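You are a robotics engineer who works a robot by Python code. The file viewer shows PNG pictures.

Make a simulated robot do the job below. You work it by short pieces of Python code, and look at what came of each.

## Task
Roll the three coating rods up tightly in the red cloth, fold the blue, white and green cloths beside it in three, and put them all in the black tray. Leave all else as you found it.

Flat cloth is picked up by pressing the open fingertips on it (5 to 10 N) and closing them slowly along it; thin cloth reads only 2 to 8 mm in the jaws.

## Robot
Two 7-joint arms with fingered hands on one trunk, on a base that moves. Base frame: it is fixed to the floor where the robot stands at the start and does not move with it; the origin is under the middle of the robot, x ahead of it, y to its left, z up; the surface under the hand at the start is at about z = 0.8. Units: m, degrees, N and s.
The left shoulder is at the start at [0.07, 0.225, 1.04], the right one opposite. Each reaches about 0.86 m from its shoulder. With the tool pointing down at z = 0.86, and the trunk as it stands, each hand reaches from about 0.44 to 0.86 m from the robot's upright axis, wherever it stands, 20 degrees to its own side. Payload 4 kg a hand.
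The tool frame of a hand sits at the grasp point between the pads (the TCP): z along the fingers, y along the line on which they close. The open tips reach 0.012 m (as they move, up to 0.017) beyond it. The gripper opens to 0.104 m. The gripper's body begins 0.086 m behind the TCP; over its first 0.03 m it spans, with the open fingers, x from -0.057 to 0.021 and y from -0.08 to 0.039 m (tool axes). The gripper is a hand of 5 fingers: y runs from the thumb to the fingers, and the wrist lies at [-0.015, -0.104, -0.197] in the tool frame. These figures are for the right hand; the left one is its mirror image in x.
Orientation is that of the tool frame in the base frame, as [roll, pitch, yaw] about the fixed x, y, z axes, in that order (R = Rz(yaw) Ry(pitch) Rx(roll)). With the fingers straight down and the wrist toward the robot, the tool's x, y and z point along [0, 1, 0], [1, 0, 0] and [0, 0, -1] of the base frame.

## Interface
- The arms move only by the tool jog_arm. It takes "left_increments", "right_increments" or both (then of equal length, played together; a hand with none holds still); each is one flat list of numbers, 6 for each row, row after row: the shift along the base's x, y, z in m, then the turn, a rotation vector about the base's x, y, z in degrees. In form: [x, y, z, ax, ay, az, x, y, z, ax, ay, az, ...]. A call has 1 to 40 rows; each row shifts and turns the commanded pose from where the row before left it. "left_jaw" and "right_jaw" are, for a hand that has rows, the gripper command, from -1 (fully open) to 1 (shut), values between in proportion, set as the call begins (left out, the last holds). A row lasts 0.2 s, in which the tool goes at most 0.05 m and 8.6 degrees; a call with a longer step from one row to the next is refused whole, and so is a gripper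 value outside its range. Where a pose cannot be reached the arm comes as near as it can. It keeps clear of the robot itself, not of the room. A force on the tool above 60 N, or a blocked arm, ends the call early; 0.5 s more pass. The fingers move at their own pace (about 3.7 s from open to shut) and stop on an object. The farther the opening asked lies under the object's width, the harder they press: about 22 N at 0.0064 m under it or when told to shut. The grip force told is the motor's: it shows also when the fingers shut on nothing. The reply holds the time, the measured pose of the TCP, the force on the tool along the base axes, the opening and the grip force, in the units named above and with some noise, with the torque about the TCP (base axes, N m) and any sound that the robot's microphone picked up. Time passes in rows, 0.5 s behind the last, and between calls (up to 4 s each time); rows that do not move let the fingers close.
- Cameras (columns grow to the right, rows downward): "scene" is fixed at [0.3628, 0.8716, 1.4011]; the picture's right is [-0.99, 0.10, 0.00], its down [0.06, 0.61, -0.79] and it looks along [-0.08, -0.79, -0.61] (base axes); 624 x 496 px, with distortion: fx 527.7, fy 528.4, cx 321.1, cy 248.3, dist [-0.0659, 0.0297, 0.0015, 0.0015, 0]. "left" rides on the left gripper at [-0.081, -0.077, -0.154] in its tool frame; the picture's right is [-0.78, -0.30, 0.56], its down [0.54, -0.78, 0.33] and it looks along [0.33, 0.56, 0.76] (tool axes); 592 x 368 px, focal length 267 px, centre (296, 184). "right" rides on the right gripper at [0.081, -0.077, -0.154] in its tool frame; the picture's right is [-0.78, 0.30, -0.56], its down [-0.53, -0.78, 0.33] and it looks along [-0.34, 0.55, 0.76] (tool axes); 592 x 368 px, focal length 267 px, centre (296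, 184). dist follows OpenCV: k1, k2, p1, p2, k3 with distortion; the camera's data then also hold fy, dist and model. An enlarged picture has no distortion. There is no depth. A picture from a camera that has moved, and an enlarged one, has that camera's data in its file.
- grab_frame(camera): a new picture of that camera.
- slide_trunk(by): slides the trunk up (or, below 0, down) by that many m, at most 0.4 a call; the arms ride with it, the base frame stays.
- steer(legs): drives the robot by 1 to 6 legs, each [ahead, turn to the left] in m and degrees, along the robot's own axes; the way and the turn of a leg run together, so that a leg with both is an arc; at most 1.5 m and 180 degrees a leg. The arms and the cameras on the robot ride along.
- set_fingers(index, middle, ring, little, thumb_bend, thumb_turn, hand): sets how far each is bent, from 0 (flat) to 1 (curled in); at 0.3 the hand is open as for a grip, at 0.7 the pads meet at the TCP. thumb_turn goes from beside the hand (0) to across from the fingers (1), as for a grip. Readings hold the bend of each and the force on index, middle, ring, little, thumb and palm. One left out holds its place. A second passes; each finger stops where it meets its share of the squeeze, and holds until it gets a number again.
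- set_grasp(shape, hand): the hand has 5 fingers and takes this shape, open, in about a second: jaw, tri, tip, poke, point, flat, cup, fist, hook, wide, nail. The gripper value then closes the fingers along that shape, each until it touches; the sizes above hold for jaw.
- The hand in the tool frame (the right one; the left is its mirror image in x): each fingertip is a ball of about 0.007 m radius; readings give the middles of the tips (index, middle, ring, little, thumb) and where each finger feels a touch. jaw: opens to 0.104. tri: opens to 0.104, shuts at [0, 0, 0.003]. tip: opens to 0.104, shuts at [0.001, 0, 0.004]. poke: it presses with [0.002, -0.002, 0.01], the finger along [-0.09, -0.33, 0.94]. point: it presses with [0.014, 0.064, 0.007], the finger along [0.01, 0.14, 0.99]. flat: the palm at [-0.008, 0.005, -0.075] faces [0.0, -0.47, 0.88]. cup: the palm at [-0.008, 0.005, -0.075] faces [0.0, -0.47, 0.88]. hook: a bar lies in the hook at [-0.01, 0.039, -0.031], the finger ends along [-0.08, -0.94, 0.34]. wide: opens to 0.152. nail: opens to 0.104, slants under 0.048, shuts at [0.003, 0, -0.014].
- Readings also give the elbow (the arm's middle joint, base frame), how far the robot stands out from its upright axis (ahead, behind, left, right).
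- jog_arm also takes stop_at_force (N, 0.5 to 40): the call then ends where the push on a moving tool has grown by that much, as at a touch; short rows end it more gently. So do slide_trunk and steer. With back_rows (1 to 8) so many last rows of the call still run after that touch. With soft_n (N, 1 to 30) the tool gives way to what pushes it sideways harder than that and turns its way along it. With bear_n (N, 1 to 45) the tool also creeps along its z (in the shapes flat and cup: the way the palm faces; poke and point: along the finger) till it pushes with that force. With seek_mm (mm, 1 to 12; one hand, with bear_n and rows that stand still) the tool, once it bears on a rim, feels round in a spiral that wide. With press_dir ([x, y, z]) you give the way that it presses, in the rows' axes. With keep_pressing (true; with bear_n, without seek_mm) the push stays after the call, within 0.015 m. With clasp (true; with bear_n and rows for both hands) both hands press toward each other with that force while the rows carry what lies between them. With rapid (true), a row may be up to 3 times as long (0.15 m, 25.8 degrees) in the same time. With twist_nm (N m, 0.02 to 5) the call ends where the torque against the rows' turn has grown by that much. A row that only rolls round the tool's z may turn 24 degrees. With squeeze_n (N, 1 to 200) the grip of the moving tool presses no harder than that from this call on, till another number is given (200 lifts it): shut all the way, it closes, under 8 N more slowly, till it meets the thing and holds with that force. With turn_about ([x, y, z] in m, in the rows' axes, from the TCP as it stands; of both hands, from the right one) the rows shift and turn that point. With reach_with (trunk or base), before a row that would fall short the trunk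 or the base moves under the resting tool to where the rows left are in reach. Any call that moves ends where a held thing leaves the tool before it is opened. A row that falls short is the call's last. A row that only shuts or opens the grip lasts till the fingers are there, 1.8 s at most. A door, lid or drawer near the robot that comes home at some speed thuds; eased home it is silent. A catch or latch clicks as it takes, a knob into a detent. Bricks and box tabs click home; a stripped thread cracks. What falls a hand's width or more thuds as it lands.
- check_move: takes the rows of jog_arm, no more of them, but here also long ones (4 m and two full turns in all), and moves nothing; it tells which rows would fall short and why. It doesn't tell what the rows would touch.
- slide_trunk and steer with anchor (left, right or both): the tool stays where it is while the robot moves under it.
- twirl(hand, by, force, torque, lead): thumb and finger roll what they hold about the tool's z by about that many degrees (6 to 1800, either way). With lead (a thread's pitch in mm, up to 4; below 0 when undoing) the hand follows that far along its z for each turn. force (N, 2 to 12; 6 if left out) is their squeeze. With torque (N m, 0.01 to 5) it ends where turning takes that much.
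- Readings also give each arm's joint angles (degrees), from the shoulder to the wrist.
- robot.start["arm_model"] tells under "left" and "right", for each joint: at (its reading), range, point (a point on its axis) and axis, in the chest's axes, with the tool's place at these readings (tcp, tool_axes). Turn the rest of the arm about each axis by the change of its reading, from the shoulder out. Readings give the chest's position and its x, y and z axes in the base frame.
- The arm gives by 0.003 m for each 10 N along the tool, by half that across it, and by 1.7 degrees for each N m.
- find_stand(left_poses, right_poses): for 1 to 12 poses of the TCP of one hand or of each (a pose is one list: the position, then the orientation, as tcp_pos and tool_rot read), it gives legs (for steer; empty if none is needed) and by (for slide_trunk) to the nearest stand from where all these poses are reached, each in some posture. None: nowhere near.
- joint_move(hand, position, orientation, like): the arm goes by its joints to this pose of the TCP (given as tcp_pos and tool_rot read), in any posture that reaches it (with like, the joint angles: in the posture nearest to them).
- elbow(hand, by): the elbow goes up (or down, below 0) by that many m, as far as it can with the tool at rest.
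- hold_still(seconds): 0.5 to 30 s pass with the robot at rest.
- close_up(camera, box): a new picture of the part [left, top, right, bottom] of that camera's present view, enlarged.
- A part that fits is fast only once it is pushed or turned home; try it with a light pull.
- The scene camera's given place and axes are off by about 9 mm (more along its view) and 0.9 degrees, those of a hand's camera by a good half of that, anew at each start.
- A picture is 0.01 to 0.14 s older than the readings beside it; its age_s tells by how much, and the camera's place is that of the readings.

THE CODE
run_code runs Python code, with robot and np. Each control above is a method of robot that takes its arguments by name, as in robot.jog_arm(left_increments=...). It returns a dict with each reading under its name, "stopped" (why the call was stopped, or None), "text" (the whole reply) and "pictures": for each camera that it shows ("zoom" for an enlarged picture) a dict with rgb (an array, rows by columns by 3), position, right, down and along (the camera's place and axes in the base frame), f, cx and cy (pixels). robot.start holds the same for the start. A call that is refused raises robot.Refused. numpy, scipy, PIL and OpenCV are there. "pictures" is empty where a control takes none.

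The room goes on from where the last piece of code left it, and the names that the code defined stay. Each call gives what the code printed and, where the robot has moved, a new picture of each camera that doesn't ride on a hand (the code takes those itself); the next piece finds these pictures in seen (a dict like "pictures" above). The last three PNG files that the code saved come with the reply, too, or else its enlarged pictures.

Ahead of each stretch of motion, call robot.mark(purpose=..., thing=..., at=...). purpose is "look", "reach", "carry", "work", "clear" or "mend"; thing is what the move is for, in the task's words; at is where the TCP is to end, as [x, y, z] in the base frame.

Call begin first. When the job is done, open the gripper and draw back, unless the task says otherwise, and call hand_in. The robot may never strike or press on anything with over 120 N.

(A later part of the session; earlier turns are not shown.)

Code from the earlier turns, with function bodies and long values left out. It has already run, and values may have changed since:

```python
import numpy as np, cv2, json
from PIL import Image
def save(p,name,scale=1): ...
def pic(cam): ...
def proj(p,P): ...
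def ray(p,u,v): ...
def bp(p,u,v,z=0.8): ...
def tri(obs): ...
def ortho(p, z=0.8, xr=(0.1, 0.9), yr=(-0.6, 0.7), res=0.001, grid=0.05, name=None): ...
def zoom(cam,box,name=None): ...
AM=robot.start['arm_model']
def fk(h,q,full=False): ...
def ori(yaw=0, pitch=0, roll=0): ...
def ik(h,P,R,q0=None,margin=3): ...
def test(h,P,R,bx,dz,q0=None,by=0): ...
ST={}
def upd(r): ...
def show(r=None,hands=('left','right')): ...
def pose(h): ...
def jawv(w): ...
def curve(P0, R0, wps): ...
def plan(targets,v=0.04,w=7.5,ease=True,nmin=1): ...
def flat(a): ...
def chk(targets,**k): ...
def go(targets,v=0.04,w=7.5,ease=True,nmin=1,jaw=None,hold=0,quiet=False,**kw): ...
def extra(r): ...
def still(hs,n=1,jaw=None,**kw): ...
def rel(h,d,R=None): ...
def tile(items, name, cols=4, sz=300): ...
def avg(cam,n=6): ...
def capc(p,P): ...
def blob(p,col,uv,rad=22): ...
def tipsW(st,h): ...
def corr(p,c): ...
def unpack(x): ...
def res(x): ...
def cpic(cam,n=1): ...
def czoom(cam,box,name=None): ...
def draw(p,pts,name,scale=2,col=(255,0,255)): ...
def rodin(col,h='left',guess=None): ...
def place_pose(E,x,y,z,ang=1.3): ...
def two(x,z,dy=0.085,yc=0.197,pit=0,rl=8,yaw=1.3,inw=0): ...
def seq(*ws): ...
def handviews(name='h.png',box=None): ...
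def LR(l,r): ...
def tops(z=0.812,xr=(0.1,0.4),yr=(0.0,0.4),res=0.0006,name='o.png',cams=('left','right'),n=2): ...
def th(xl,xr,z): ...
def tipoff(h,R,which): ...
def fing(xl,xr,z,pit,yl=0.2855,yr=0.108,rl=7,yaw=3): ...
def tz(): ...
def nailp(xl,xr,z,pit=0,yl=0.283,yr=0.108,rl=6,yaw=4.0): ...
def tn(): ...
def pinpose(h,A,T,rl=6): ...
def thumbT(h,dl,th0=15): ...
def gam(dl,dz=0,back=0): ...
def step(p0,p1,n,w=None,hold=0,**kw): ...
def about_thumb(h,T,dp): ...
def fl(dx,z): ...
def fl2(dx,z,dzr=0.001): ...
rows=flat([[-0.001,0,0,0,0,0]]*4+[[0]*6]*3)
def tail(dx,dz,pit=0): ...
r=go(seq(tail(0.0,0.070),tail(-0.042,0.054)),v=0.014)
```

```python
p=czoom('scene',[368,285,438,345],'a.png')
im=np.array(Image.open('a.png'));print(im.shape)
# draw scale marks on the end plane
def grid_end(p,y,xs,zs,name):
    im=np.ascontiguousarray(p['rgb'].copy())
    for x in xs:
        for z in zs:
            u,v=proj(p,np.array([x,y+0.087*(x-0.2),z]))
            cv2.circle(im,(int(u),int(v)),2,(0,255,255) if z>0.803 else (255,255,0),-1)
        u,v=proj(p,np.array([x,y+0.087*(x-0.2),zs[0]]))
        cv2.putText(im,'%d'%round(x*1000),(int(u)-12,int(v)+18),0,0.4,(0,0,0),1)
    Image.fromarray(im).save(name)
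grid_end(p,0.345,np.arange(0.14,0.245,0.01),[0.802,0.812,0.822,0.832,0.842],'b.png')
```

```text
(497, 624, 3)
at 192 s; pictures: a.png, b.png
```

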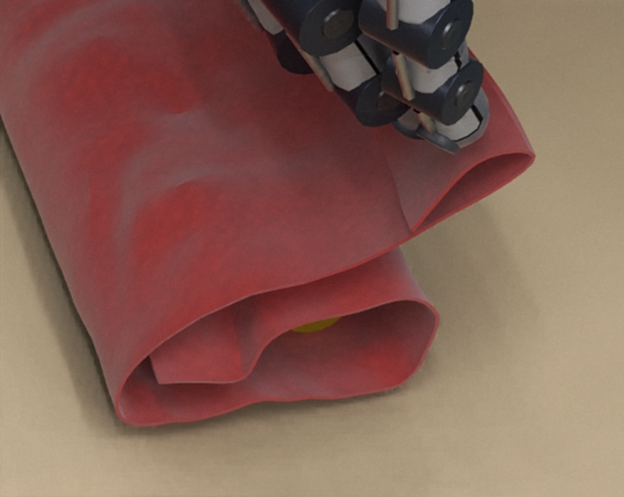

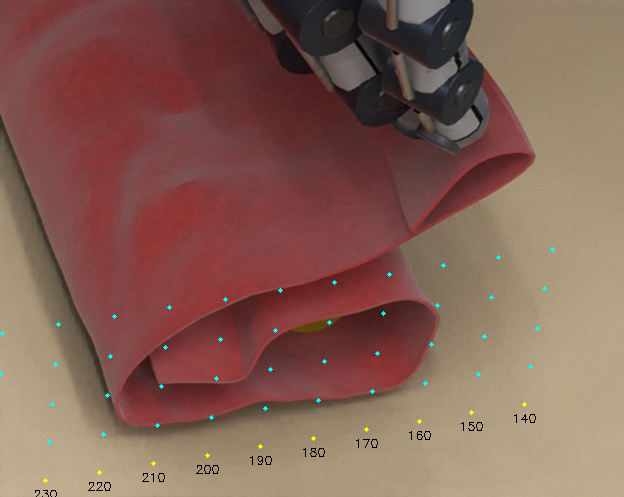

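```python
r=go(seq(tail(-0.062,0.050)),v=0.008)
p=czoom('scene',[368,285,438,345],'a.png')
grid_end(p,0.333,np.arange(0.14,0.245,0.01),[0.802,0.812,0.822,0.832,0.842],'b.png')
handviews()
```

```text
t 193.4 stopped None base [-0.2505, -0.008, 16.0] chest z 1.2089
  left [0.1429, 0.2864, 0.8583] [-179.8, 4.0, 95.1] F [1.2, -1.9, 0.9] w 0.0 g 15.4 ff [0.0, 0.0, 0.0, 0.0, 0.0, 0.0] q [48.7, 58.3, -74.6, 125.6, 30.4, -63.1, 64.5]
  right [0.1593, 0.0933, 0.8575] [179.9, -4.3, 95.2] F [2.5, 2.7, 1.8] w 0.0 g 15.3 ff [0.0, 0.1, 0.1, 0.0, 0.1, 0.0] q [84.7, 16.6, -116.7, 121.2, -143.5, 87.4, -51.0]
at 193 s; pictures: scene, a.png, b.png, h.png
```

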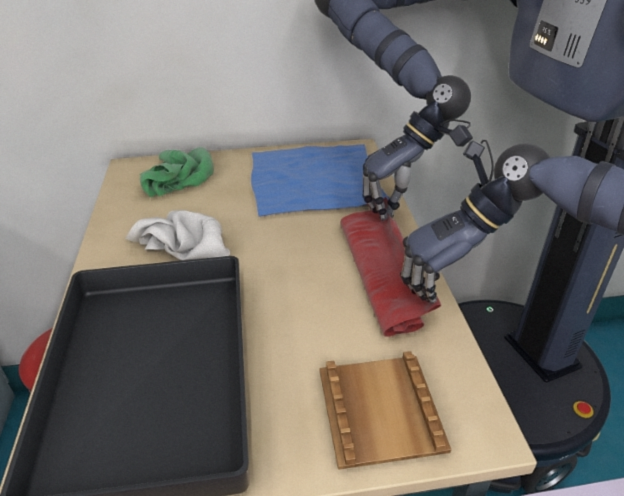

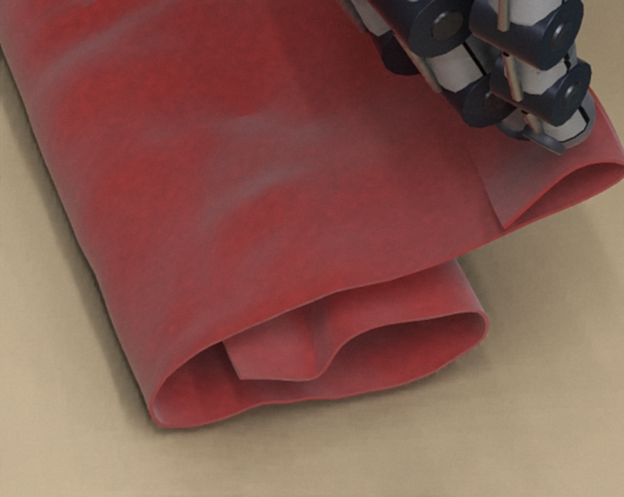

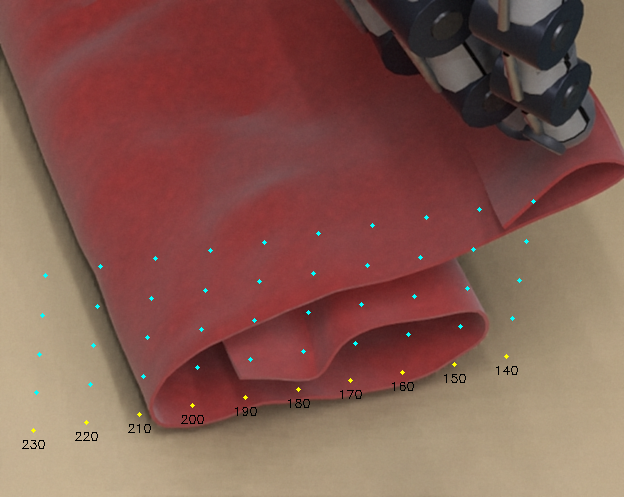

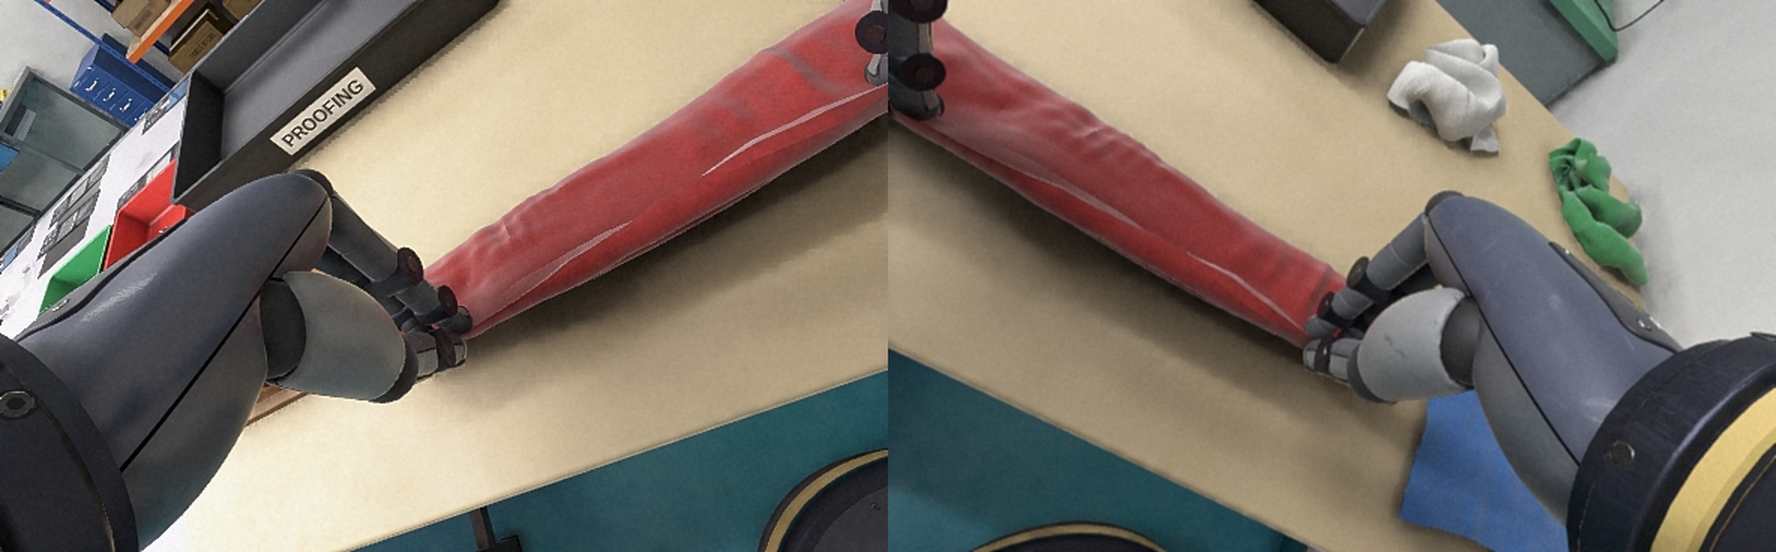

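```python
print({k:v for k,v in ST.items() if 'elbow' in k or 'stands' in k or 'chest' in k})
def palm(h,xt,y,z,pit=-28,yaw=5,rl=0):
    # xt: x of finger ends, y: centre of fingers, z: height of palm plane at 40 mm behind the finger ends
    s=1 if h=='left' else -1
    R=ori(yaw,pit,-s*rl)
    c=np.array([0.008*s,0.005,-0.075]);f=np.array([0,0.883,0.469])
    e=R@(c+0.115*f);m=R@(c+0.075*f)
    return (np.array([xt-e[0],y-m[1],z-m[2]]),R)
for xt in (0.215,0.3,0.405):
    print(palm('left',xt,0.196,0.82)[0])
print(chk({'left':[(np.array([0.13,0.27,0.90]),ori(5,-10,0)),palm('left',0.215,0.196,0.84),palm('left',0.215,0.196,0.82),palm('left',0.405,0.21,0.82)],'right':[(np.array([0.17,0.03,0.92]),ori(0,0,0)),(np.array([0.2,-0.08,0.93]),ori(0,0,0)),(np.array([0.2,-0.08,0.93]),ori(0,0,0)),(np.array([0.2,-0.08,0.93]),ori(0,0,0))]}))
```

```text
{'left_elbow': [-0.177, 0.529, 1.088], 'right_elbow': [0.209, -0.19, 1.17], 'stands out': [0.5, 0.27, 0.56, 0.37], 'chest position': [-0.2476, -0.007, 1.2089], 'chest axes': [[0.9611, 0.2761, -0.0003], [-0.2761, 0.9611, 0.0001], [0.0003, 0.0, 1.0]]}
[0.13183336 0.18417892 0.7513985 ]
[0.21683336 0.18417892 0.7513985 ]
[0.32183336 0.18417892 0.7513985 ]
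17 rows: every row is in reach
left fingertips at the last pose, as now bent (base frame): [[0.328, 0.192, 0.749], [0.326, 0.21, 0.749], [0.32, 0.228, 0.751], [0.315, 0.242, 0.763], [0.318, 0.199, 0.745]]
right fingertips at the last pose, as now bent (base frame): [[0.204, -0.076, 0.925], [0.202, -0.092, 0.926], [0.199, -0.108, 0.93], [0.202, -0.124, 0.942], [0.193, -0.081, 0.926]]
{'stopped': None, 'text': 'every row is in reach\nleft fingertips at the last pose, as now bent (base frame): [[0.328, 0.192, 0.749], [0.326, 0.21, 0.749], [0.32, 0.228, 0.751], [0.315, 0.242, 0.763], [0.318, 0.199, 0.745]]\nright fingertips at the last pose, as now bent (base frame): [[0.204, -0.076, 0.925], [0.202, -0.092, 0.926], [0.199, -0.108, 0.93], [0.202, -0.124, 0.942], [0.193, -0.081, 0.926]]', 'every row is in reach': '', 'left fingertips at the last pose, as now bent (base frame)': [[0.328, 0.192, 0.749], [0.326, 0.21, 0.749], [0.32, 0.228, 0.751], [0.315, 0.242, 0.763], [0.318, 0.199, 0.745]], 'right fingertips at the last pose, as now bent (base frame)': [[0.204, -0.076, 0.925], [0.202, -0.092, 0.926], [0.199, -0.108, 0.93], [0.202, -0.124, 0.942], [0.193, -0.081, 0.926]], 'pictures': {}}
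at 193 s; pictures: scene
```

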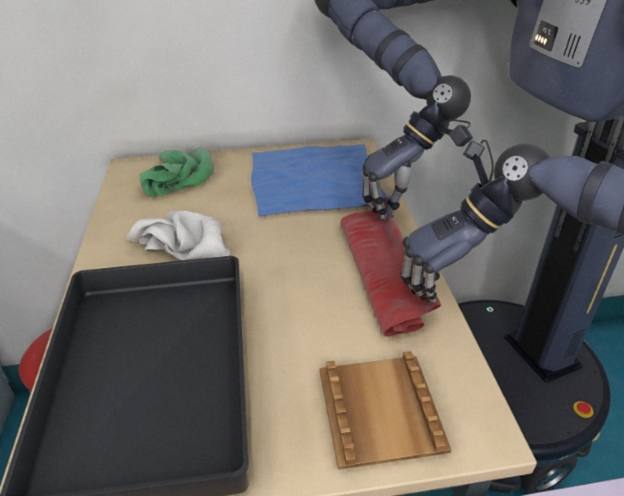

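```python
r=go(seq(tail(-0.070,0.030)),v=0.012)
robot.mark(purpose='clear',thing='red cloth',at=[0.135,0.286,0.84])
r=still(['left','right'],2,jaw={'left':jawv(0.035),'right':jawv(0.035)})
r=go(seq(tail(-0.072,0.07)),v=0.02)
p=czoom('scene',[368,275,448,345],'a.png')
handviews()
```

```text
t 194.1 stopped None base [-0.2505, -0.008, 16.0] chest z 1.2089
  left [0.1351, 0.286, 0.8385] [-179.8, 4.0, 95.1] F [1.0, -2.1, 0.4] w 0.0 g 15.2 ff [0.0, 0.1, 0.0, 0.1, 0.0, 0.0] q [45.8, 58.3, -75.4, 124.9, 26.7, -61.2, 65.8]
  right [0.1502, 0.093, 0.8387] [-179.6, -4.4, 95.1] F [0.6, 2.4, 2.3] w 0.0 g 14.7 ff [0.0, 0.0, 0.1, 0.0, 0.0, 0.0] q [82.3, 15.7, -118.3, 120.3, -145.7, 87.2, -49.5]
t 195.7 stopped None base [-0.2505, -0.008, 16.0] chest z 1.2089
  left [0.1352, 0.2872, 0.8384] [-179.9, 3.9, 95.1] F [0.2, 1.4, 0.3] w 0.0355 g 0.1 ff [0.1, 0.1, 0.0, 0.0, 0.0, 0.0] q [45.9, 58.4, -75.5, 124.9, 26.7, -61.2, 65.7]
  right [0.1503, 0.0925, 0.8384] [-179.6, -4.3, 95.2] F [0.1, 0.1, 2.2] w 0.0338 g 0.1 ff [0.0, 0.0, 0.0, 0.1, 0.1, 0.1] q [82.3, 15.7, -118.3, 120.3, -145.8, 87.1, -49.5]
t 196.7 stopped None base [-0.2505, -0.008, 16.0] chest z 1.2096
  left [0.133, 0.2855, 0.8773] [179.7, 4.0, 95.1] F [-0.5, 0.3, -0.4] w 0.0355 g 0.0 ff [0.0, 0.0, 0.1, 0.0, 0.0, 0.0] q [50.3, 60.3, -74.6, 129.3, 31.5, -64.8, 65.6]
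  right [0.1491, 0.0924, 0.8775] [179.9, -3.7, 94.7] F [0.3, -0.7, -1.3] w 0.0338 g 0.2 ff [0.0, 0.1, 0.0, 0.0, 0.0, 0.0] q [86.2, 16.0, -114.7, 123.9, -140.4, 90.7, -50.3]
at 197 s; pictures: scene, a.png, h.png
```

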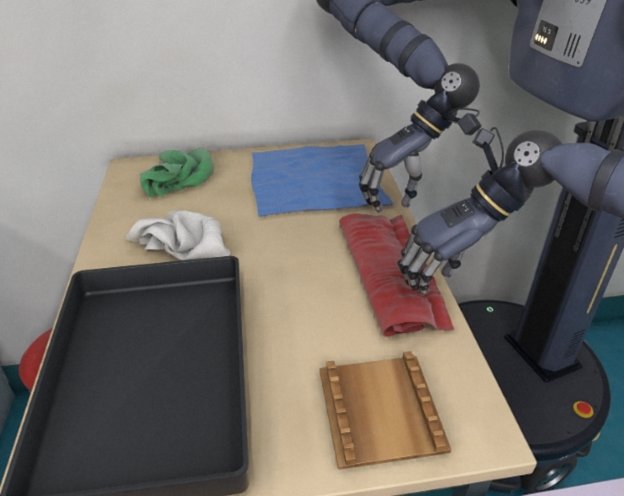

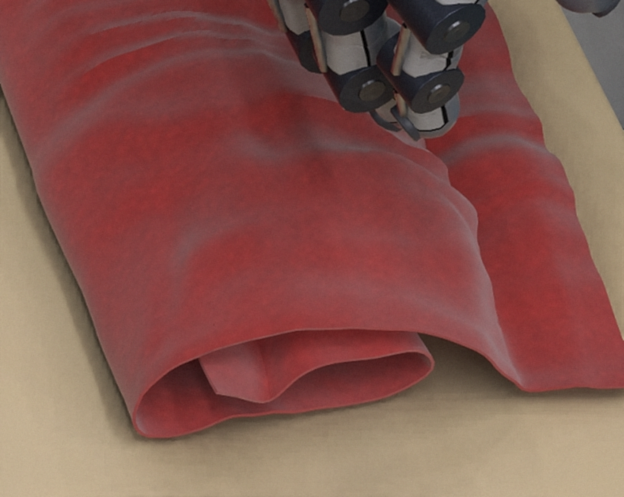

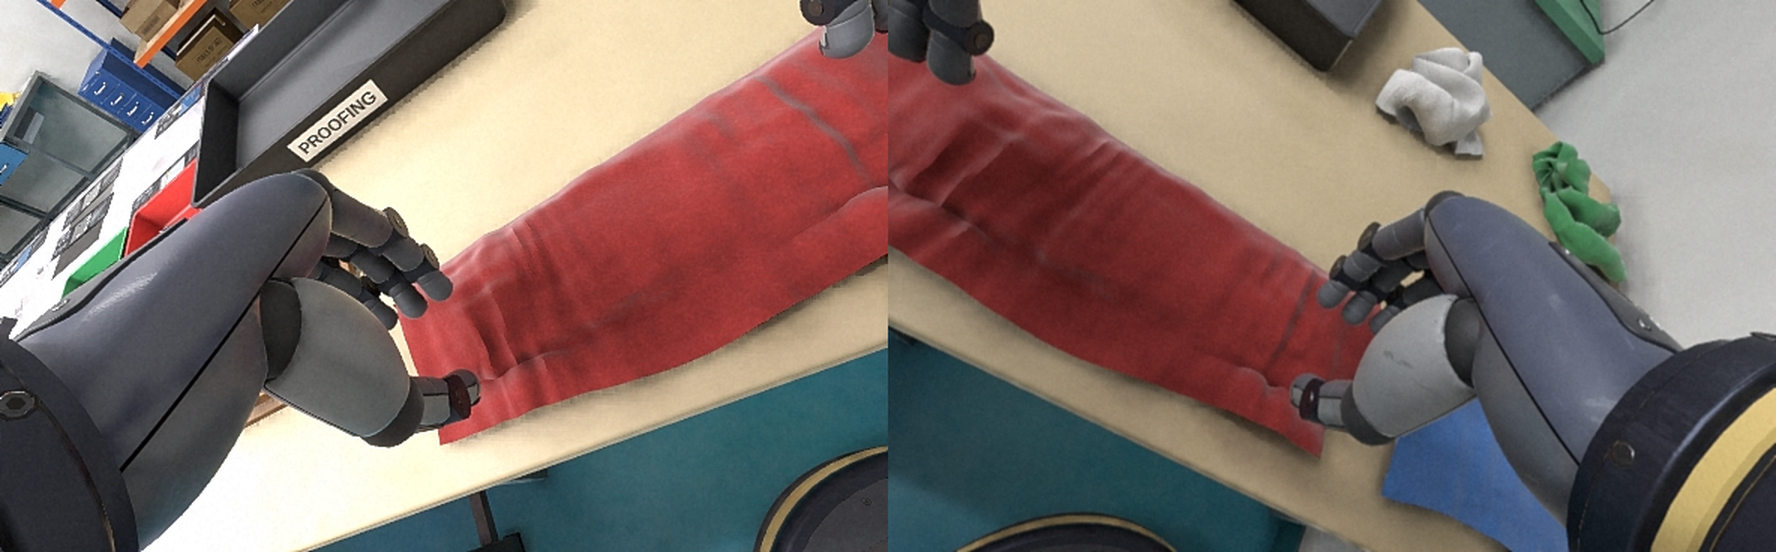

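```python
r=upd(robot.set_grasp(shape='flat',hand='left'));show(hands=['left'])
print(ST['left_fingertips']);print(r['text'][:1500])
n=np.array([0,-0.469,0.883]);f=np.array([0,0.883,0.469]);c=np.array([0.008,0.005,-0.075])
T=np.array(ST['left_fingertips'])-c
print('along',T@f,'normal',T@n,'x',T[:,0])
```

```text
t 197.6 stopped None base [-0.2505, -0.008, 16.0] chest z 1.2096
  left [0.1332, 0.2855, 0.8773] [179.7, 4.0, 95.1] F [-0.5, 0.3, -0.3] w 0.0959 g 0.1 ff [0.0, 0.0, 0.1, 0.0, 0.0, 0.0] q [50.3, 60.3, -74.6, 129.3, 31.5, -64.7, 65.6]
[[-0.011, 0.0923, -0.0188], [0.01, 0.1043, -0.0167], [0.0311, 0.0905, -0.0175], [0.0549, 0.07, -0.0306], [-0.0454, 0.0545, -0.047]]
t: 197.6
left_tcp_pos: [0.1332, 0.2855, 0.8773]
left_tool_rot: [179.7, 4.0, 95.1]
left_ft_force: [-0.5, 0.3, -0.3]
left_wrist_torque: [-0.11, -0.23, -0.19]
left_gripper_width: 0.0959
left_grasp_force: 0.1
left_shape: flat
left_bend: [0.04, 0.02, 0.06, 0.1, 0.33, 0.07]
left_finger forces: [0.0, 0.0, 0.1, 0.0, 0.0, 0.0]
left_fingertips: [[-0.011, 0.0923, -0.0188], [0.01, 0.1043, -0.0167], [0.0311, 0.0905, -0.0175], [0.0549, 0.07, -0.0306], [-0.0454, 0.0545, -0.047]]
left_joint angles: [50.3, 60.3, -74.6, 129.3, 31.5, -64.7, 65.6]
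left_elbow: [-0.183, 0.534, 1.099]
right_tcp_pos: [0.149, 0.0926, 0.8774]
right_tool_rot: [180.0, -3.7, 94.7]
right_ft_force: [-0.1, -0.7, -1.6]
right_wrist_torque: [0.28, -0.18, -0.22]
right_gripper_width: 0.0338
right_grasp_force: 0.0
right_shape: jaw
right_bend: [0.56, 0.57, 0.57, 0.57, 0.57, 1.0]
right_finger forces: [0.1, 0.0, 0.0, 0.1, 0.1, 0.0]
right_fingertips: [[0.006, 0.0251, 0.0035], [-0.0111, 0.0241, 0.0052], [-0.0269, 0.0248, 0.0004], [-0.0436, 0.0269, -0.0121], [-0.0009, -0.026, 0.004]]
right_joint angles: [86.1, 16.0, -114.7, 123.8, -140.4, 90.6, -50.3]
right_elbow: [0.21, -0.186, 1.18]
trunk travel left (down, up): [-0.704, 0.236]
robot x, y, heading: [-0.2505, -0.008, 16.0]
stands out: [0.56, 0.27, 0.57, 0.37]
chest position: [-0.2478, -0.0068, 1.2096]
chest axes: [[0.9611, 0.2761, -0.0002], [-0.2761, 0.9611, -0.0001], [0.0001, 0.0001, 1.0]]
along [0.1034437 0.1150246 0.102464  0.0782186 0.0568405] normal [0.0086809 0.0049072 0.010673  0.0087202 0.0015085] x [-0.019   0.002   0.0231  0.0469 -0.0534]
at 198 s; pictures: scene
```

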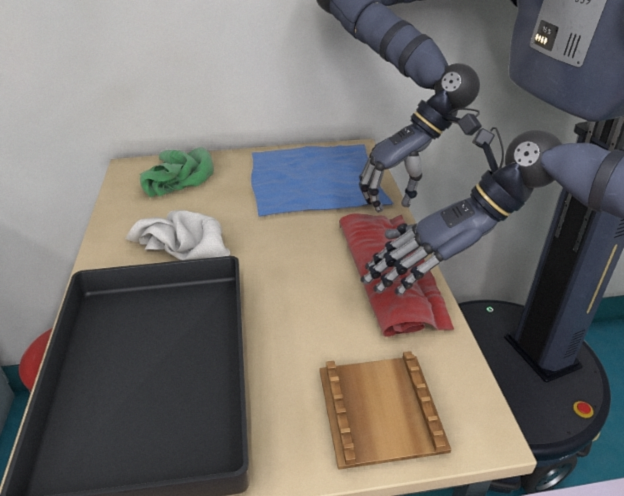

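```python
robot.mark(purpose='reach',thing='red cloth',at=[0.13,0.184,0.79])
r=upd(robot.set_fingers(index=0.0,middle=0.0,ring=0.0,little=0.02,hand='left'))
T=np.array(ST['left_fingertips'])-c
print('along',T@f,'normal',T@n,'x',T[:,0],ST['left_bend'],ST['left_shape'])
def padpose(xt,y,z,pit=-32,yaw=5,h='left'):
    # mean of index/ring tip centres at xt,y ; their undersides at z
    R=ori(yaw,pit,0);d=R@np.array(ST[h+'_fingertips'])[[0,2]].mean(0)
    return (np.array([xt,y,z+0.007])-d,R)
P,R=padpose(0.205,0.197,0.845);print(P)
r=go({'left':[(np.array([0.128,0.255,0.862]),ori(5,-12,-2)),(P,R)],'right':[(np.array([0.17,0.0,0.915]),ori(3,0,2)),(np.array([0.2,-0.08,0.93]),ori(0,0,0))]},v=0.03)
print(tipsW(ST,'left'))
p=czoom('scene',[330,215,500,350],'a.png')
handviews()
```

```text
along [0.1037781 0.1157119 0.105395  0.0805865 0.0593239] normal [0.0022767 0.0019383 0.00255   0.0031605 0.0006423] x [-0.0185  0.0022  0.0253  0.0452 -0.0493] [0.0, 0.0, 0.0, 0.03, 0.32, 0.01] fingers
[0.13724364 0.17962854 0.78081173]
t 199.9 stopped stopped in row 5 (right hand): the arm was blocked (forearm on something outside); the commanded pose is now the measured one base [-0.2505, -0.008, 16.0] chest z 1.2096
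  left [0.1292, 0.2638, 0.8669] [170.4, 2.8, 94.6] F [-0.9, 1.2, 0.4] w 0.0387 g 0.1 ff [0.0, 0.0, 0.0, 0.0, 0.1, 0.0] q [42.5, 58.4, -75.9, 133.3, 10.8, -65.4, 73.7]
  right [0.1642, 0.0209, 0.9085] [-179.8, -2.4, 93.6] F [-0.5, -0.6, -0.9] w 0.0338 g 0.0 ff [0.1, 0.1, 0.0, 0.0, 0.0, 0.1] q [92.1, 29.5, -116.1, 134.5, -139.4, 89.7, -53.6]
[[0.21980292 0.26252392 0.90726808]
 [0.22955547 0.28388204 0.90281964]
 [0.21762115 0.30522591 0.90498327]
 [0.19245511 0.32447036 0.91062171]
 [0.17966254 0.22961219 0.92464414]]
at 200 s; pictures: scene, a.png, h.png
```

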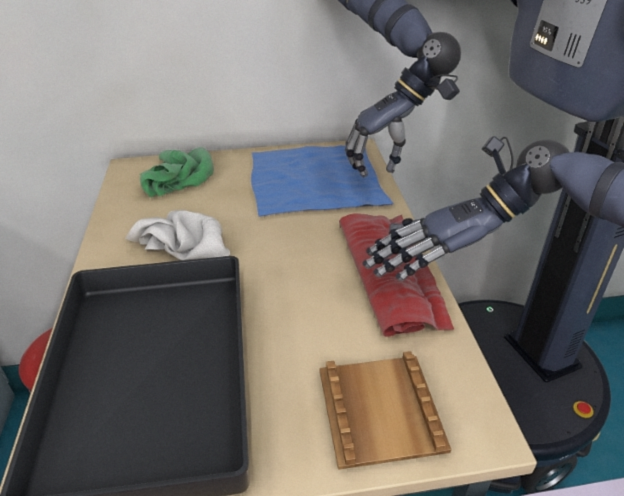

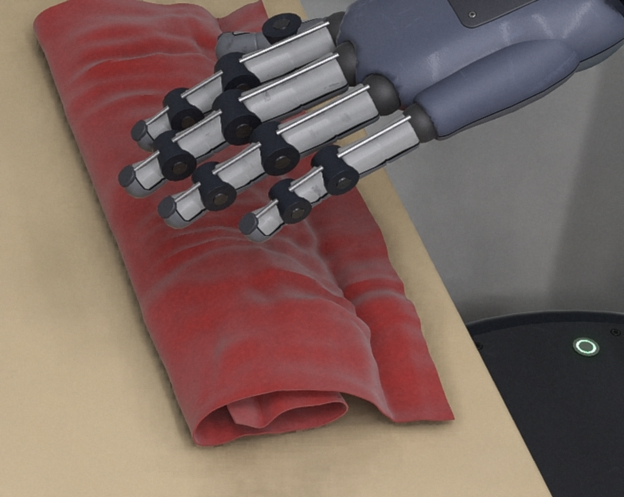

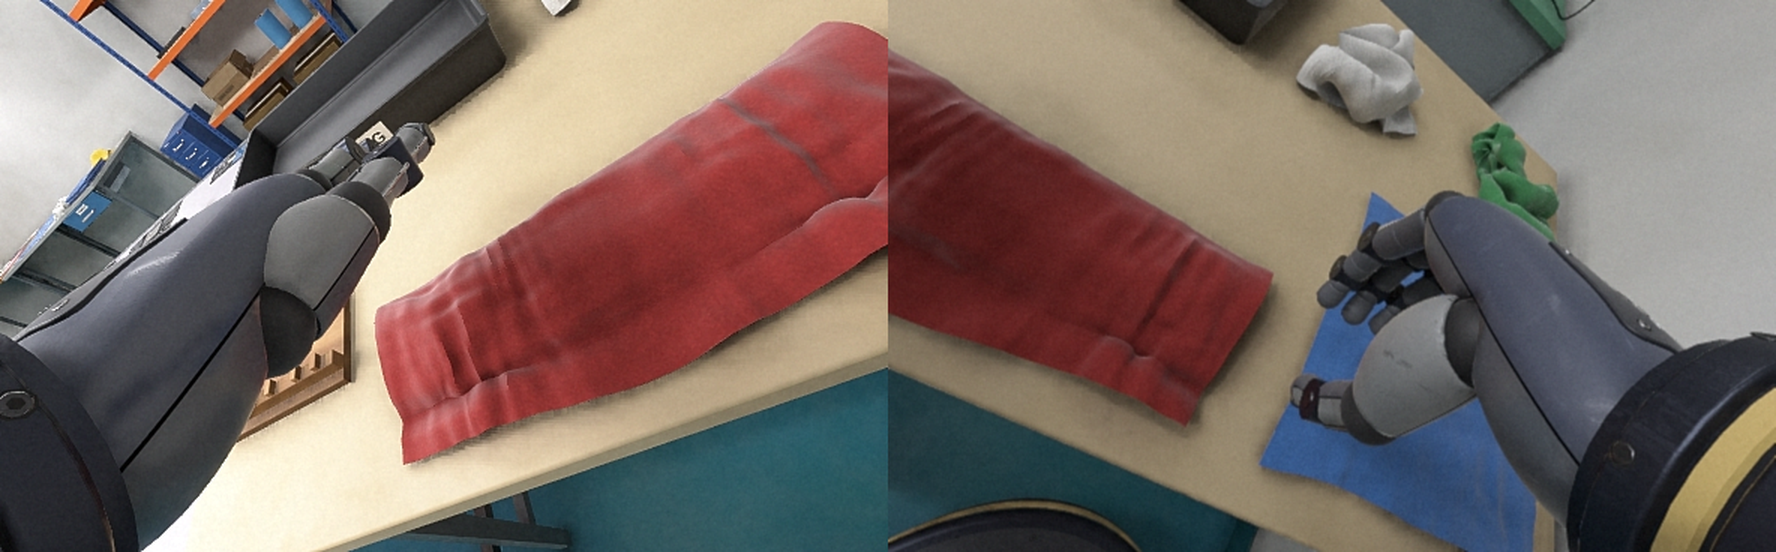

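```python
print(r['text'][:2500])
p=czoom('scene',[250,0,520,215],'a.png')
```

```text
t: 199.9
left_tcp_pos: [0.1292, 0.2638, 0.8669]
left_tool_rot: [170.4, 2.8, 94.6]
left_ft_force: [-0.9, 1.2, 0.4]
left_wrist_torque: [-0.18, -0.27, -0.01]
left_gripper_width: 0.0387
left_grasp_force: 0.1
left_shape: fingers
left_bend: [0.0, 0.0, 0.0, 0.03, 0.32, 0.01]
left_finger forces: [0.0, 0.0, 0.0, 0.0, 0.1, 0.0]
left_fingertips: [[-0.0105, 0.0956, -0.0243], [0.0102, 0.1063, -0.019], [0.0323, 0.0968, -0.0239], [0.0532, 0.0747, -0.0344], [-0.0409, 0.0562, -0.0471]]
left_joint angles: [42.5, 58.4, -75.9, 133.3, 10.8, -65.4, 73.7]
left_elbow: [-0.191, 0.525, 1.073]
right_tcp_pos: [0.1642, 0.0209, 0.9085]
right_tool_rot: [-179.8, -2.4, 93.6]
right_ft_force: [-0.5, -0.6, -0.9]
right_wrist_torque: [0.14, -0.07, -0.22]
right_gripper_width: 0.0338
right_grasp_force: 0.0
right_shape: jaw
right_bend: [0.56, 0.57, 0.57, 0.57, 0.57, 1.0]
right_finger forces: [0.1, 0.1, 0.0, 0.0, 0.0, 0.1]
right_fingertips: [[0.006, 0.0251, 0.0035], [-0.0111, 0.0241, 0.0052], [-0.0269, 0.0248, 0.0004], [-0.0436, 0.0269, -0.0121], [-0.0009, -0.026, 0.004]]
right_joint angles: [92.1, 29.5, -116.1, 134.5, -139.4, 89.7, -53.6]
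right_elbow: [0.207, -0.263, 1.212]
left joints allow a turn about the tool's z of: [50.0, -90.0]
right joints allow a turn about the tool's z of: [270.0, -80.0]
the right forearm leant on something, up to 28 N
trunk travel left (down, up): [-0.705, 0.235]
robot x, y, heading: [-0.2505, -0.008, 16.0]
stands out: [0.55, 0.27, 0.56, 0.44]
chest position: [-0.2475, -0.0062, 1.2096]
chest axes: [[0.9612, 0.2759, -0.0006], [-0.2759, 0.9612, -0.0006], [0.0004, 0.0007, 1.0]]
stops so far: 1
stopped in row 5 (right hand): the arm was blocked (forearm on something outside); the commanded pose is now the measured one
at 200 s; pictures: a.png
```

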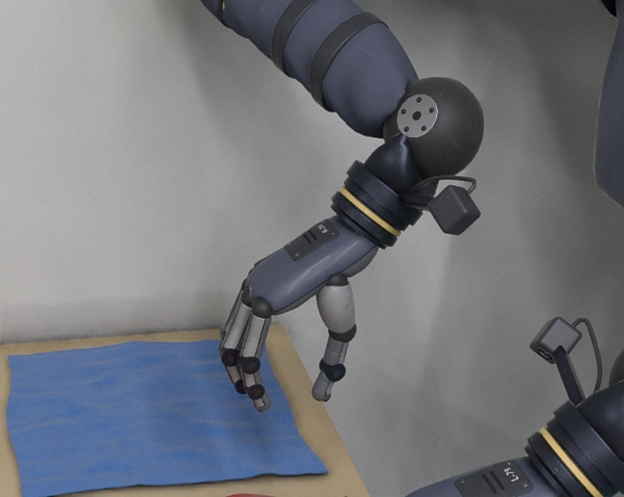

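```python
for h in ('right','left'):
    print(h,AM[h]['range'],AM[h]['at'])
def chest():
    return np.array(ST['chest position']),np.array(ST['chest axes']).T
def fkw(h,q,ch=None):
    C,A=ch or chest();P,R,pts=fk(h,q,True)
    return C+A@P,A@R,np.array([C+A@p for p in pts])
P,R,pts=fkw('right',ST['right_joint angles']);print(P.round(3));print(pts.round(3))
print(np.linalg.norm(pts[3]-pts[1]),np.linalg.norm(pts[5]-pts[3]))
S=cpic('scene',1)
for uv in [(600,345),(600,325),(620,320),(10,380),(5,365)]:
    print(uv,bp(S,*uv,0.0).round(3),bp(S,*uv,0.1).round(3))
a=czoom('scene',[440,230,624,400],'a.png');b=czoom('scene',[0,300,130,420],'b.png')
Rr=cpic('right',2);Image.fromarray(Rr['rgb']).resize((1184,736),Image.LANCZOS).save('c.png')
```

```text
right [[-66.0, 170.0], [-23.0, 147.0], [-147.0, 147.0], [2.0, 144.0], [-164.0, 164.0], [-115.0, 115.0], [-172.0, 172.0]] [84.48, 6.61, -61.26, 91.39, -134.04, 107.65, -113.62]
left [[-66.0, 170.0], [-23.0, 147.0], [-147.0, 147.0], [2.0, 144.0], [-164.0, 164.0], [-115.0, 115.0], [-172.0, 172.0]] [-24.31, 75.62, 63.16, 119.94, 84.53, -94.14, 16.72]
[0.165 0.021 0.909]
[[-0.138 -0.136  1.21 ]
 [-0.118 -0.203  1.21 ]
 [-0.022 -0.227  1.213]
 [ 0.207 -0.263  1.212]
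 [ 0.172 -0.176  1.174]
 [ 0.062 -0.009  1.106]
 [ 0.095 -0.005  1.062]]
0.33068484525867325 0.31069661719187164
(600, 345) [-0.745 -0.243  0.   ] [-0.666 -0.164  0.1  ]
(600, 325) [-0.796 -0.334  0.   ] [-0.713 -0.248  0.1  ]
(620, 320) [-0.884 -0.348  0.   ] [-0.795 -0.261  0.1  ]
(10, 380) [ 1.269 -0.324  0.   ] [ 1.204 -0.239  0.1  ]
(5, 365) [ 1.308 -0.392  0.   ] [ 1.24  -0.302  0.1  ]
at 200 s; pictures: a.png, b.png, c.png
```

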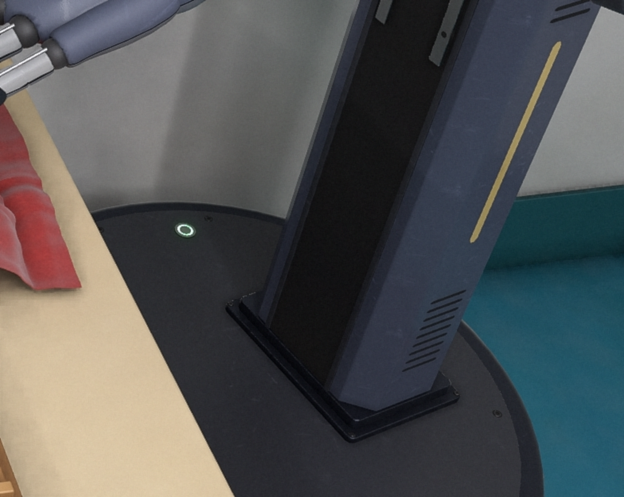

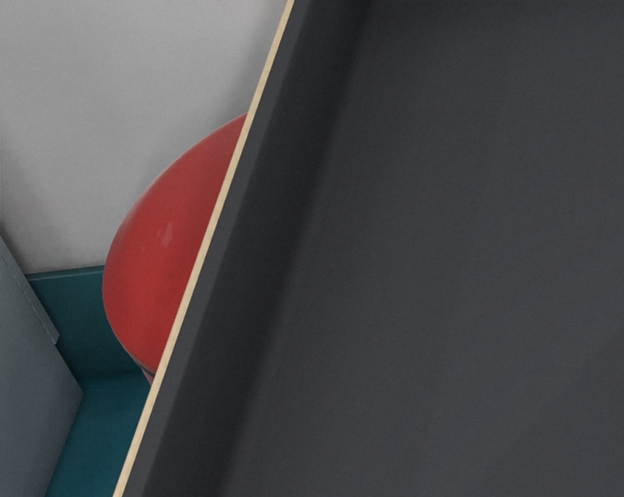

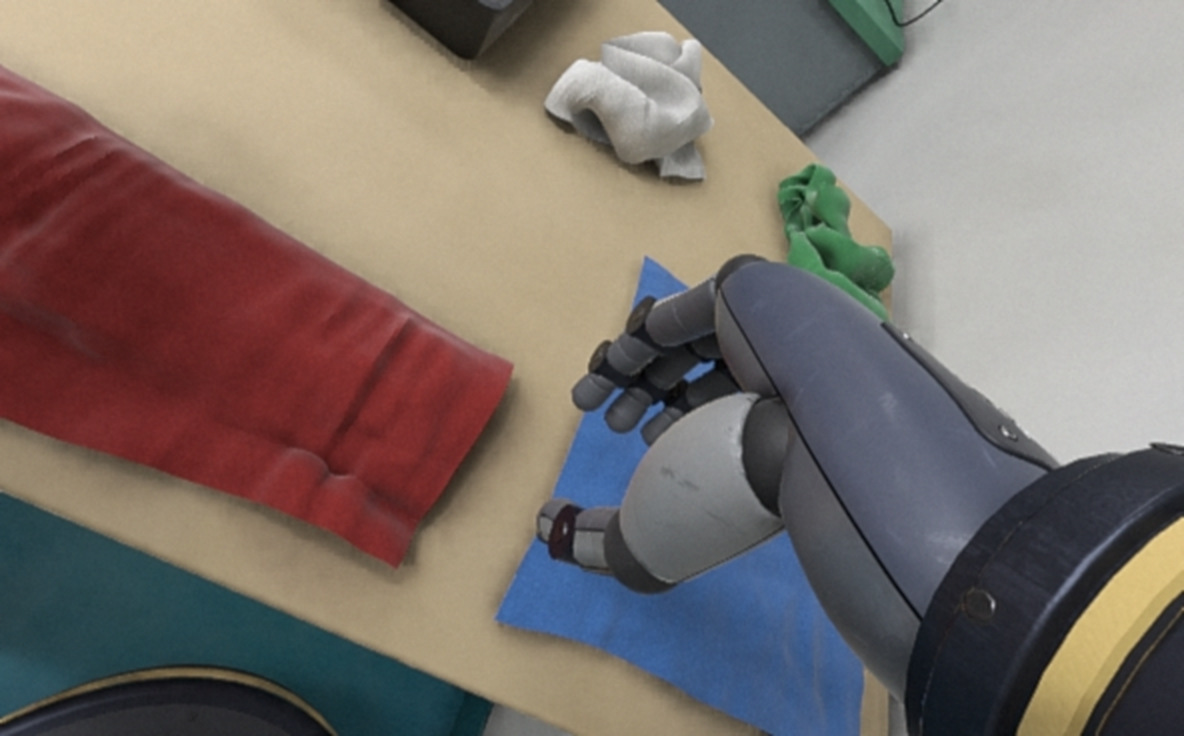

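```python
print(bp(a,520,265,0.0),bp(b,110,372,0.0))
robot.mark(purpose='mend',thing='right elbow off the wall',at=[0.164,0.021,0.909])
r=upd(robot.elbow(hand='right',by=0.08));show(hands=['right']);print(ST['right_elbow']);extra(r)
robot.mark(purpose='reach',thing='red cloth',at=[0.137,0.18,0.781])
P,R=padpose(0.205,0.197,0.845)
r=go({'left':[(P,R)]},v=0.03)
print(tipsW(ST,'left'),ST['left_elbow'],ST['right_elbow'])
p=czoom('scene',[330,215,500,350],'a.png')
handviews()
```

```text
[-0.8190715 -0.3508816  0.       ] [ 1.21806627 -0.27804044  0.        ]
t 201.0 stopped None base [-0.2505, -0.008, 16.0] chest z 1.2085
  right [0.163, 0.0205, 0.9085] [-179.9, -2.5, 93.6] F [-0.6, -0.9, -0.4] w 0.0338 g 0.0 ff [0.1, 0.0, 0.0, 0.1, 0.1, 0.1] q [107.9, 19.9, -131.3, 134.8, -134.6, 77.3, -40.1]
[0.201, -0.214, 1.293]
t 202.6 stopped None base [-0.2505, -0.008, 16.0] chest z 1.2088
  left [0.1369, 0.1797, 0.7815] [148.1, -0.1, 95.0] F [0.1, 2.3, 1.1] w 0.0387 g 0.0 ff [0.0, 0.1, 0.0, 0.0, 0.0, 0.0] q [22.6, 39.8, -84.1, 116.9, -44.5, -67.2, 91.9]
[[0.20588662 0.1750708  0.85263028]
 [0.21592217 0.19672582 0.85382115]
 [0.20338186 0.21781457 0.85299952]
 [0.17734152 0.23652098 0.85027172]
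 [0.16321118 0.14082367 0.85111331]] [-0.197, 0.446, 0.964] [0.201, -0.214, 1.293]
at 203 s; pictures: scene, a.png, h.png
```

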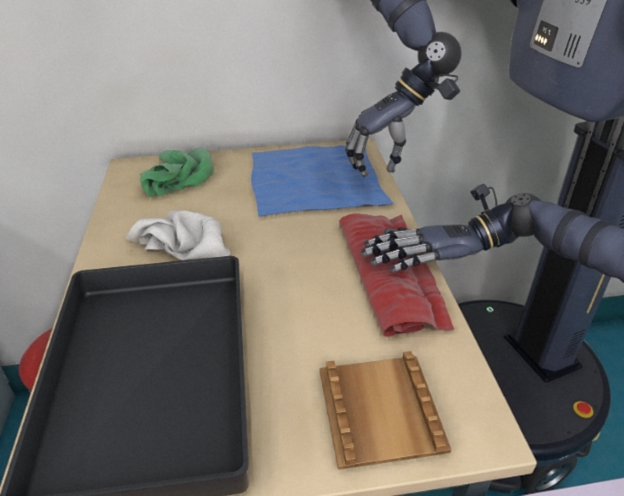

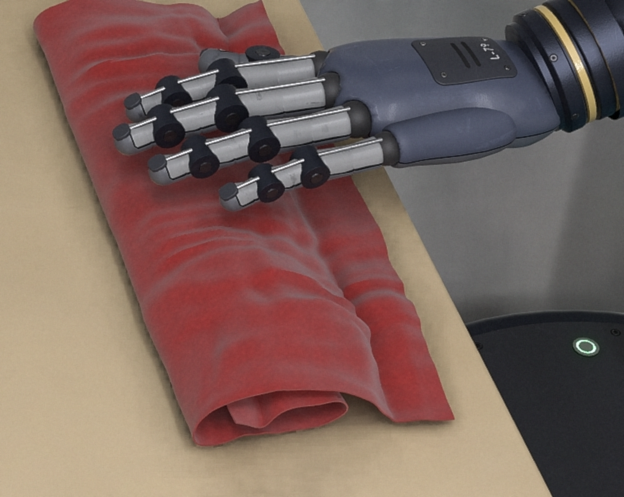

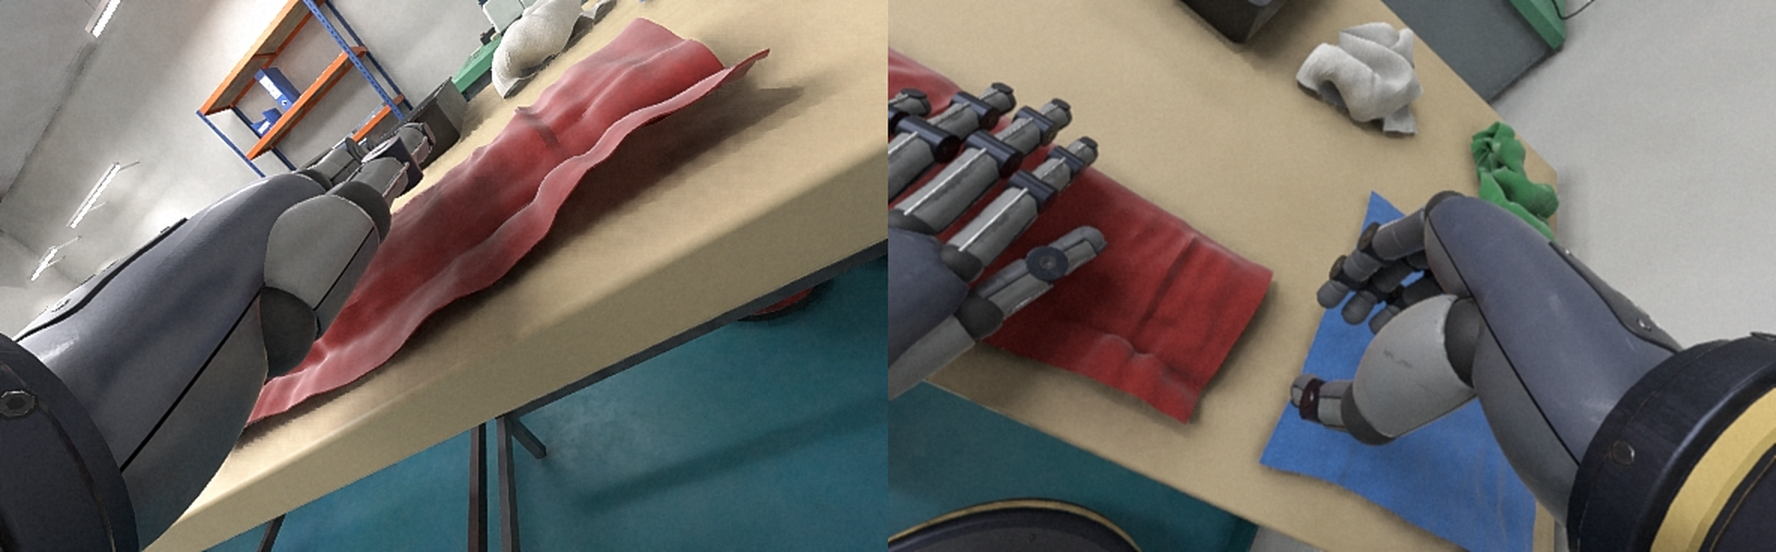

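```python
L=cpic('left',2);Rr=cpic('right',2)
z1=czoom('scene',[340,60,470,180],'a.png')
Image.fromarray(np.hstack([L['rgb'][100:330,100:330],Rr['rgb'][100:330,262:492]])).resize((1380,690),Image.LANCZOS).save('b.png')
```

```text
at 203 s; pictures: a.png, b.png
```

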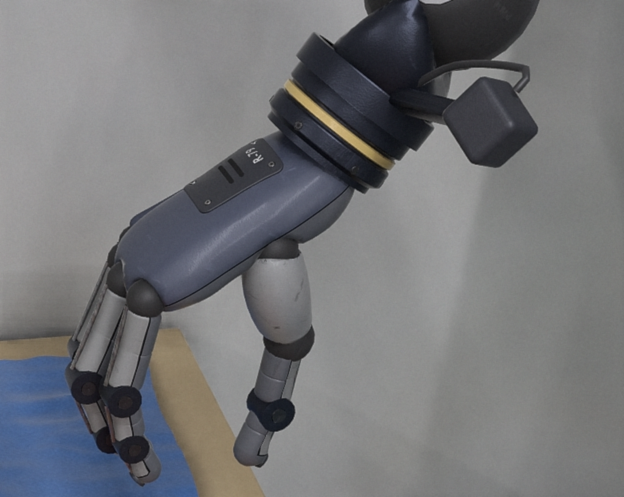

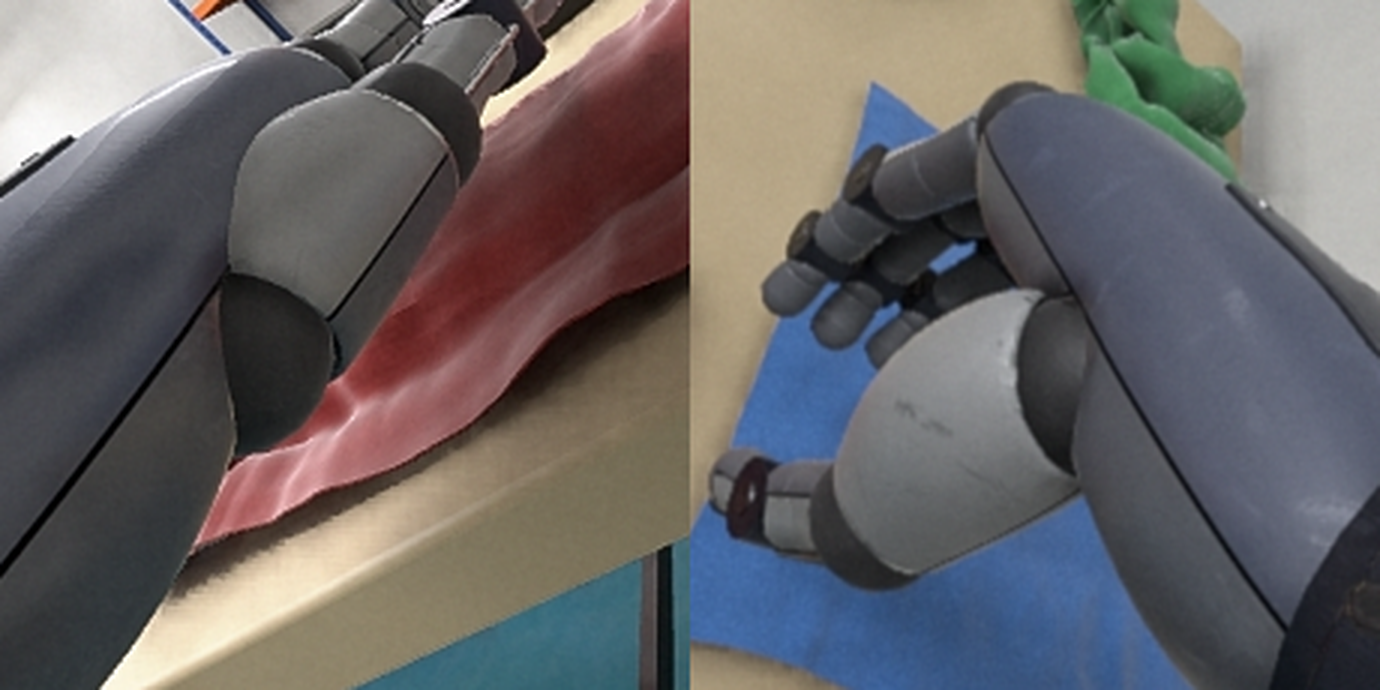

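```python
# left cam ball centre approx (240,365)/3 + 100 ; mirrored for right camera
u,v=100+240/3,100+365/3
X=tri([(Rr,592-u,v),(z1,279,245)]);print(X)
X=X[0] if isinstance(X,tuple) else X
Pr,Rrr=pose('right');t=Rrr.T@(X-Pr);print('tool',t)
d=np.linalg.norm(X-Rr['position']);print('dist',d,'radius',d*(92/3)/np.hypot(267,np.hypot(u-296,v-184)))
for pit in (-32,-28,-25):
    Pq,Rq=padpose(0.205,0.197,0.819,pit)
    tl=t*[-1,1,1];print(pit,'ball centre',Pq+Rq@tl,'palm',Pq+Rq@c,'wrist',Pq+Rq@np.array([0.015,-0.104,-0.197]),'cam',Pq+Rq@np.array([-0.081,-0.077,-0.154]))
# flange ring lower edge and heel in the scene picture, on the plane tool x=-0.012
for uv in [(372,190),(330,226),(290,128),(200,300),(143,297),(123,402),(132,449)]:
    o=z1['position'];q=bp(z1,*uv,0.9);dv=q-o
    xx=-0.012 if uv[0]>250 else 0.008
    s=((Pr+Rrr@np.array([xx,0,0])-o)@Rrr[:,0])/(dv@Rrr[:,0]);w=Rrr.T@(o+s*dv-Pr);print(uv,w.round(3),'along %.3f normal %.3f'%((w-c*[-1,1,1])@f,(w-c*[-1,1,1])@n))
```

```text
(array([0.13395883, 0.02384262, 1.00978869]), [0.003571073212035473, 0.0035710732120356353])
tool [ 0.00968939 -0.02914365 -0.10101152]
dist 0.10500745459161644 radius 0.010970447358811116
-32 ball centre [0.06029973 0.16367233 0.82480266] palm [0.10133482 0.18501939 0.82083701] wrist [-0.05576489  0.17830169  0.86653768] cam [-0.00188796  0.08664861  0.84437943]
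-28 ball centre [0.06057338 0.16369627 0.83506357] palm [0.10122918 0.18501015 0.82812623] wrist [-0.05231355  0.17860364  0.88467343] cam [-8.72708541e-05  8.68061457e-02  8.59382418e-01]
-25 ball centre [0.06124632 0.16375515 0.842733  ] palm [0.1014826  0.18503232 0.83358828] wrist [-0.04890235  0.17890208  0.89809244] cam [0.00194522 0.08698397 0.8705319 ]
(372, 190) [-0.012 -0.078 -0.11 ] along -0.090 normal 0.008
(330, 226) [-0.012 -0.06  -0.095] along -0.067 normal 0.013
(290, 128) [-0.012 -0.039 -0.14 ] along -0.069 normal -0.037
(200, 300) [ 0.008  0.003 -0.075] along -0.002 normal 0.002
(143, 297) [ 0.008  0.028 -0.078] along 0.019 normal -0.014
(123, 402) [ 0.008  0.035 -0.03 ] along 0.048 normal 0.026
(132, 449) [ 0.008  0.03  -0.006] along 0.055 normal 0.049
at 203 s; pictures: none, as the robot has not moved
```

```python
P,R=padpose(0.203,0.197,0.824,-29.5)
r=go({'left':[(P,R)]},v=0.012)
F0=np.array(ST['left_ft_force'])
r=still(['left'],6,bear_n=4,press_dir=[0,0,-1])
print(tipsW(ST,'left'),ST['left_wrist_torque'],ST['left_bend'])
p=czoom('scene',[330,215,500,350],'a.png');p=czoom('scene',[368,275,448,345],'b.png')
handviews()
```

```text
t 203.6 stopped None base [-0.2505, -0.008, 16.0] chest z 1.2088
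  left [0.1325, 0.1793, 0.7626] [150.7, 0.0, 95.0] F [1.0, 0.5, 1.2] w 0.0387 g 0.1 ff [0.0, 0.0, 0.0, 0.1, 0.0, 0.0] q [21.9, 39.3, -84.0, 114.8, -42.8, -66.0, 92.0]
t 205.0 stopped None base [-0.2505, -0.008, 16.0] chest z 1.2088
  left [0.132, 0.1798, 0.759] [150.6, 0.0, 95.0] F [1.1, -0.4, 1.6] w 0.0387 g 0.0 ff [0.1, 0.0, 0.0, 0.0, 0.0, 0.0] q [21.6, 39.2, -84.0, 114.2, -43.2, -65.6, 92.5]
[[0.20400267 0.17555931 0.82710089]
 [0.21407695 0.19721977 0.82773613]
 [0.2015095  0.21830467 0.82734149]
 [0.17537251 0.23699782 0.82564027]
 [0.16130699 0.1413078  0.82762296]] [0.05, 0.33, 0.17] [0.0, 0.0, 0.0, 0.03, 0.32, 0.01]
at 205 s; pictures: scene, a.png, b.png, h.png
```

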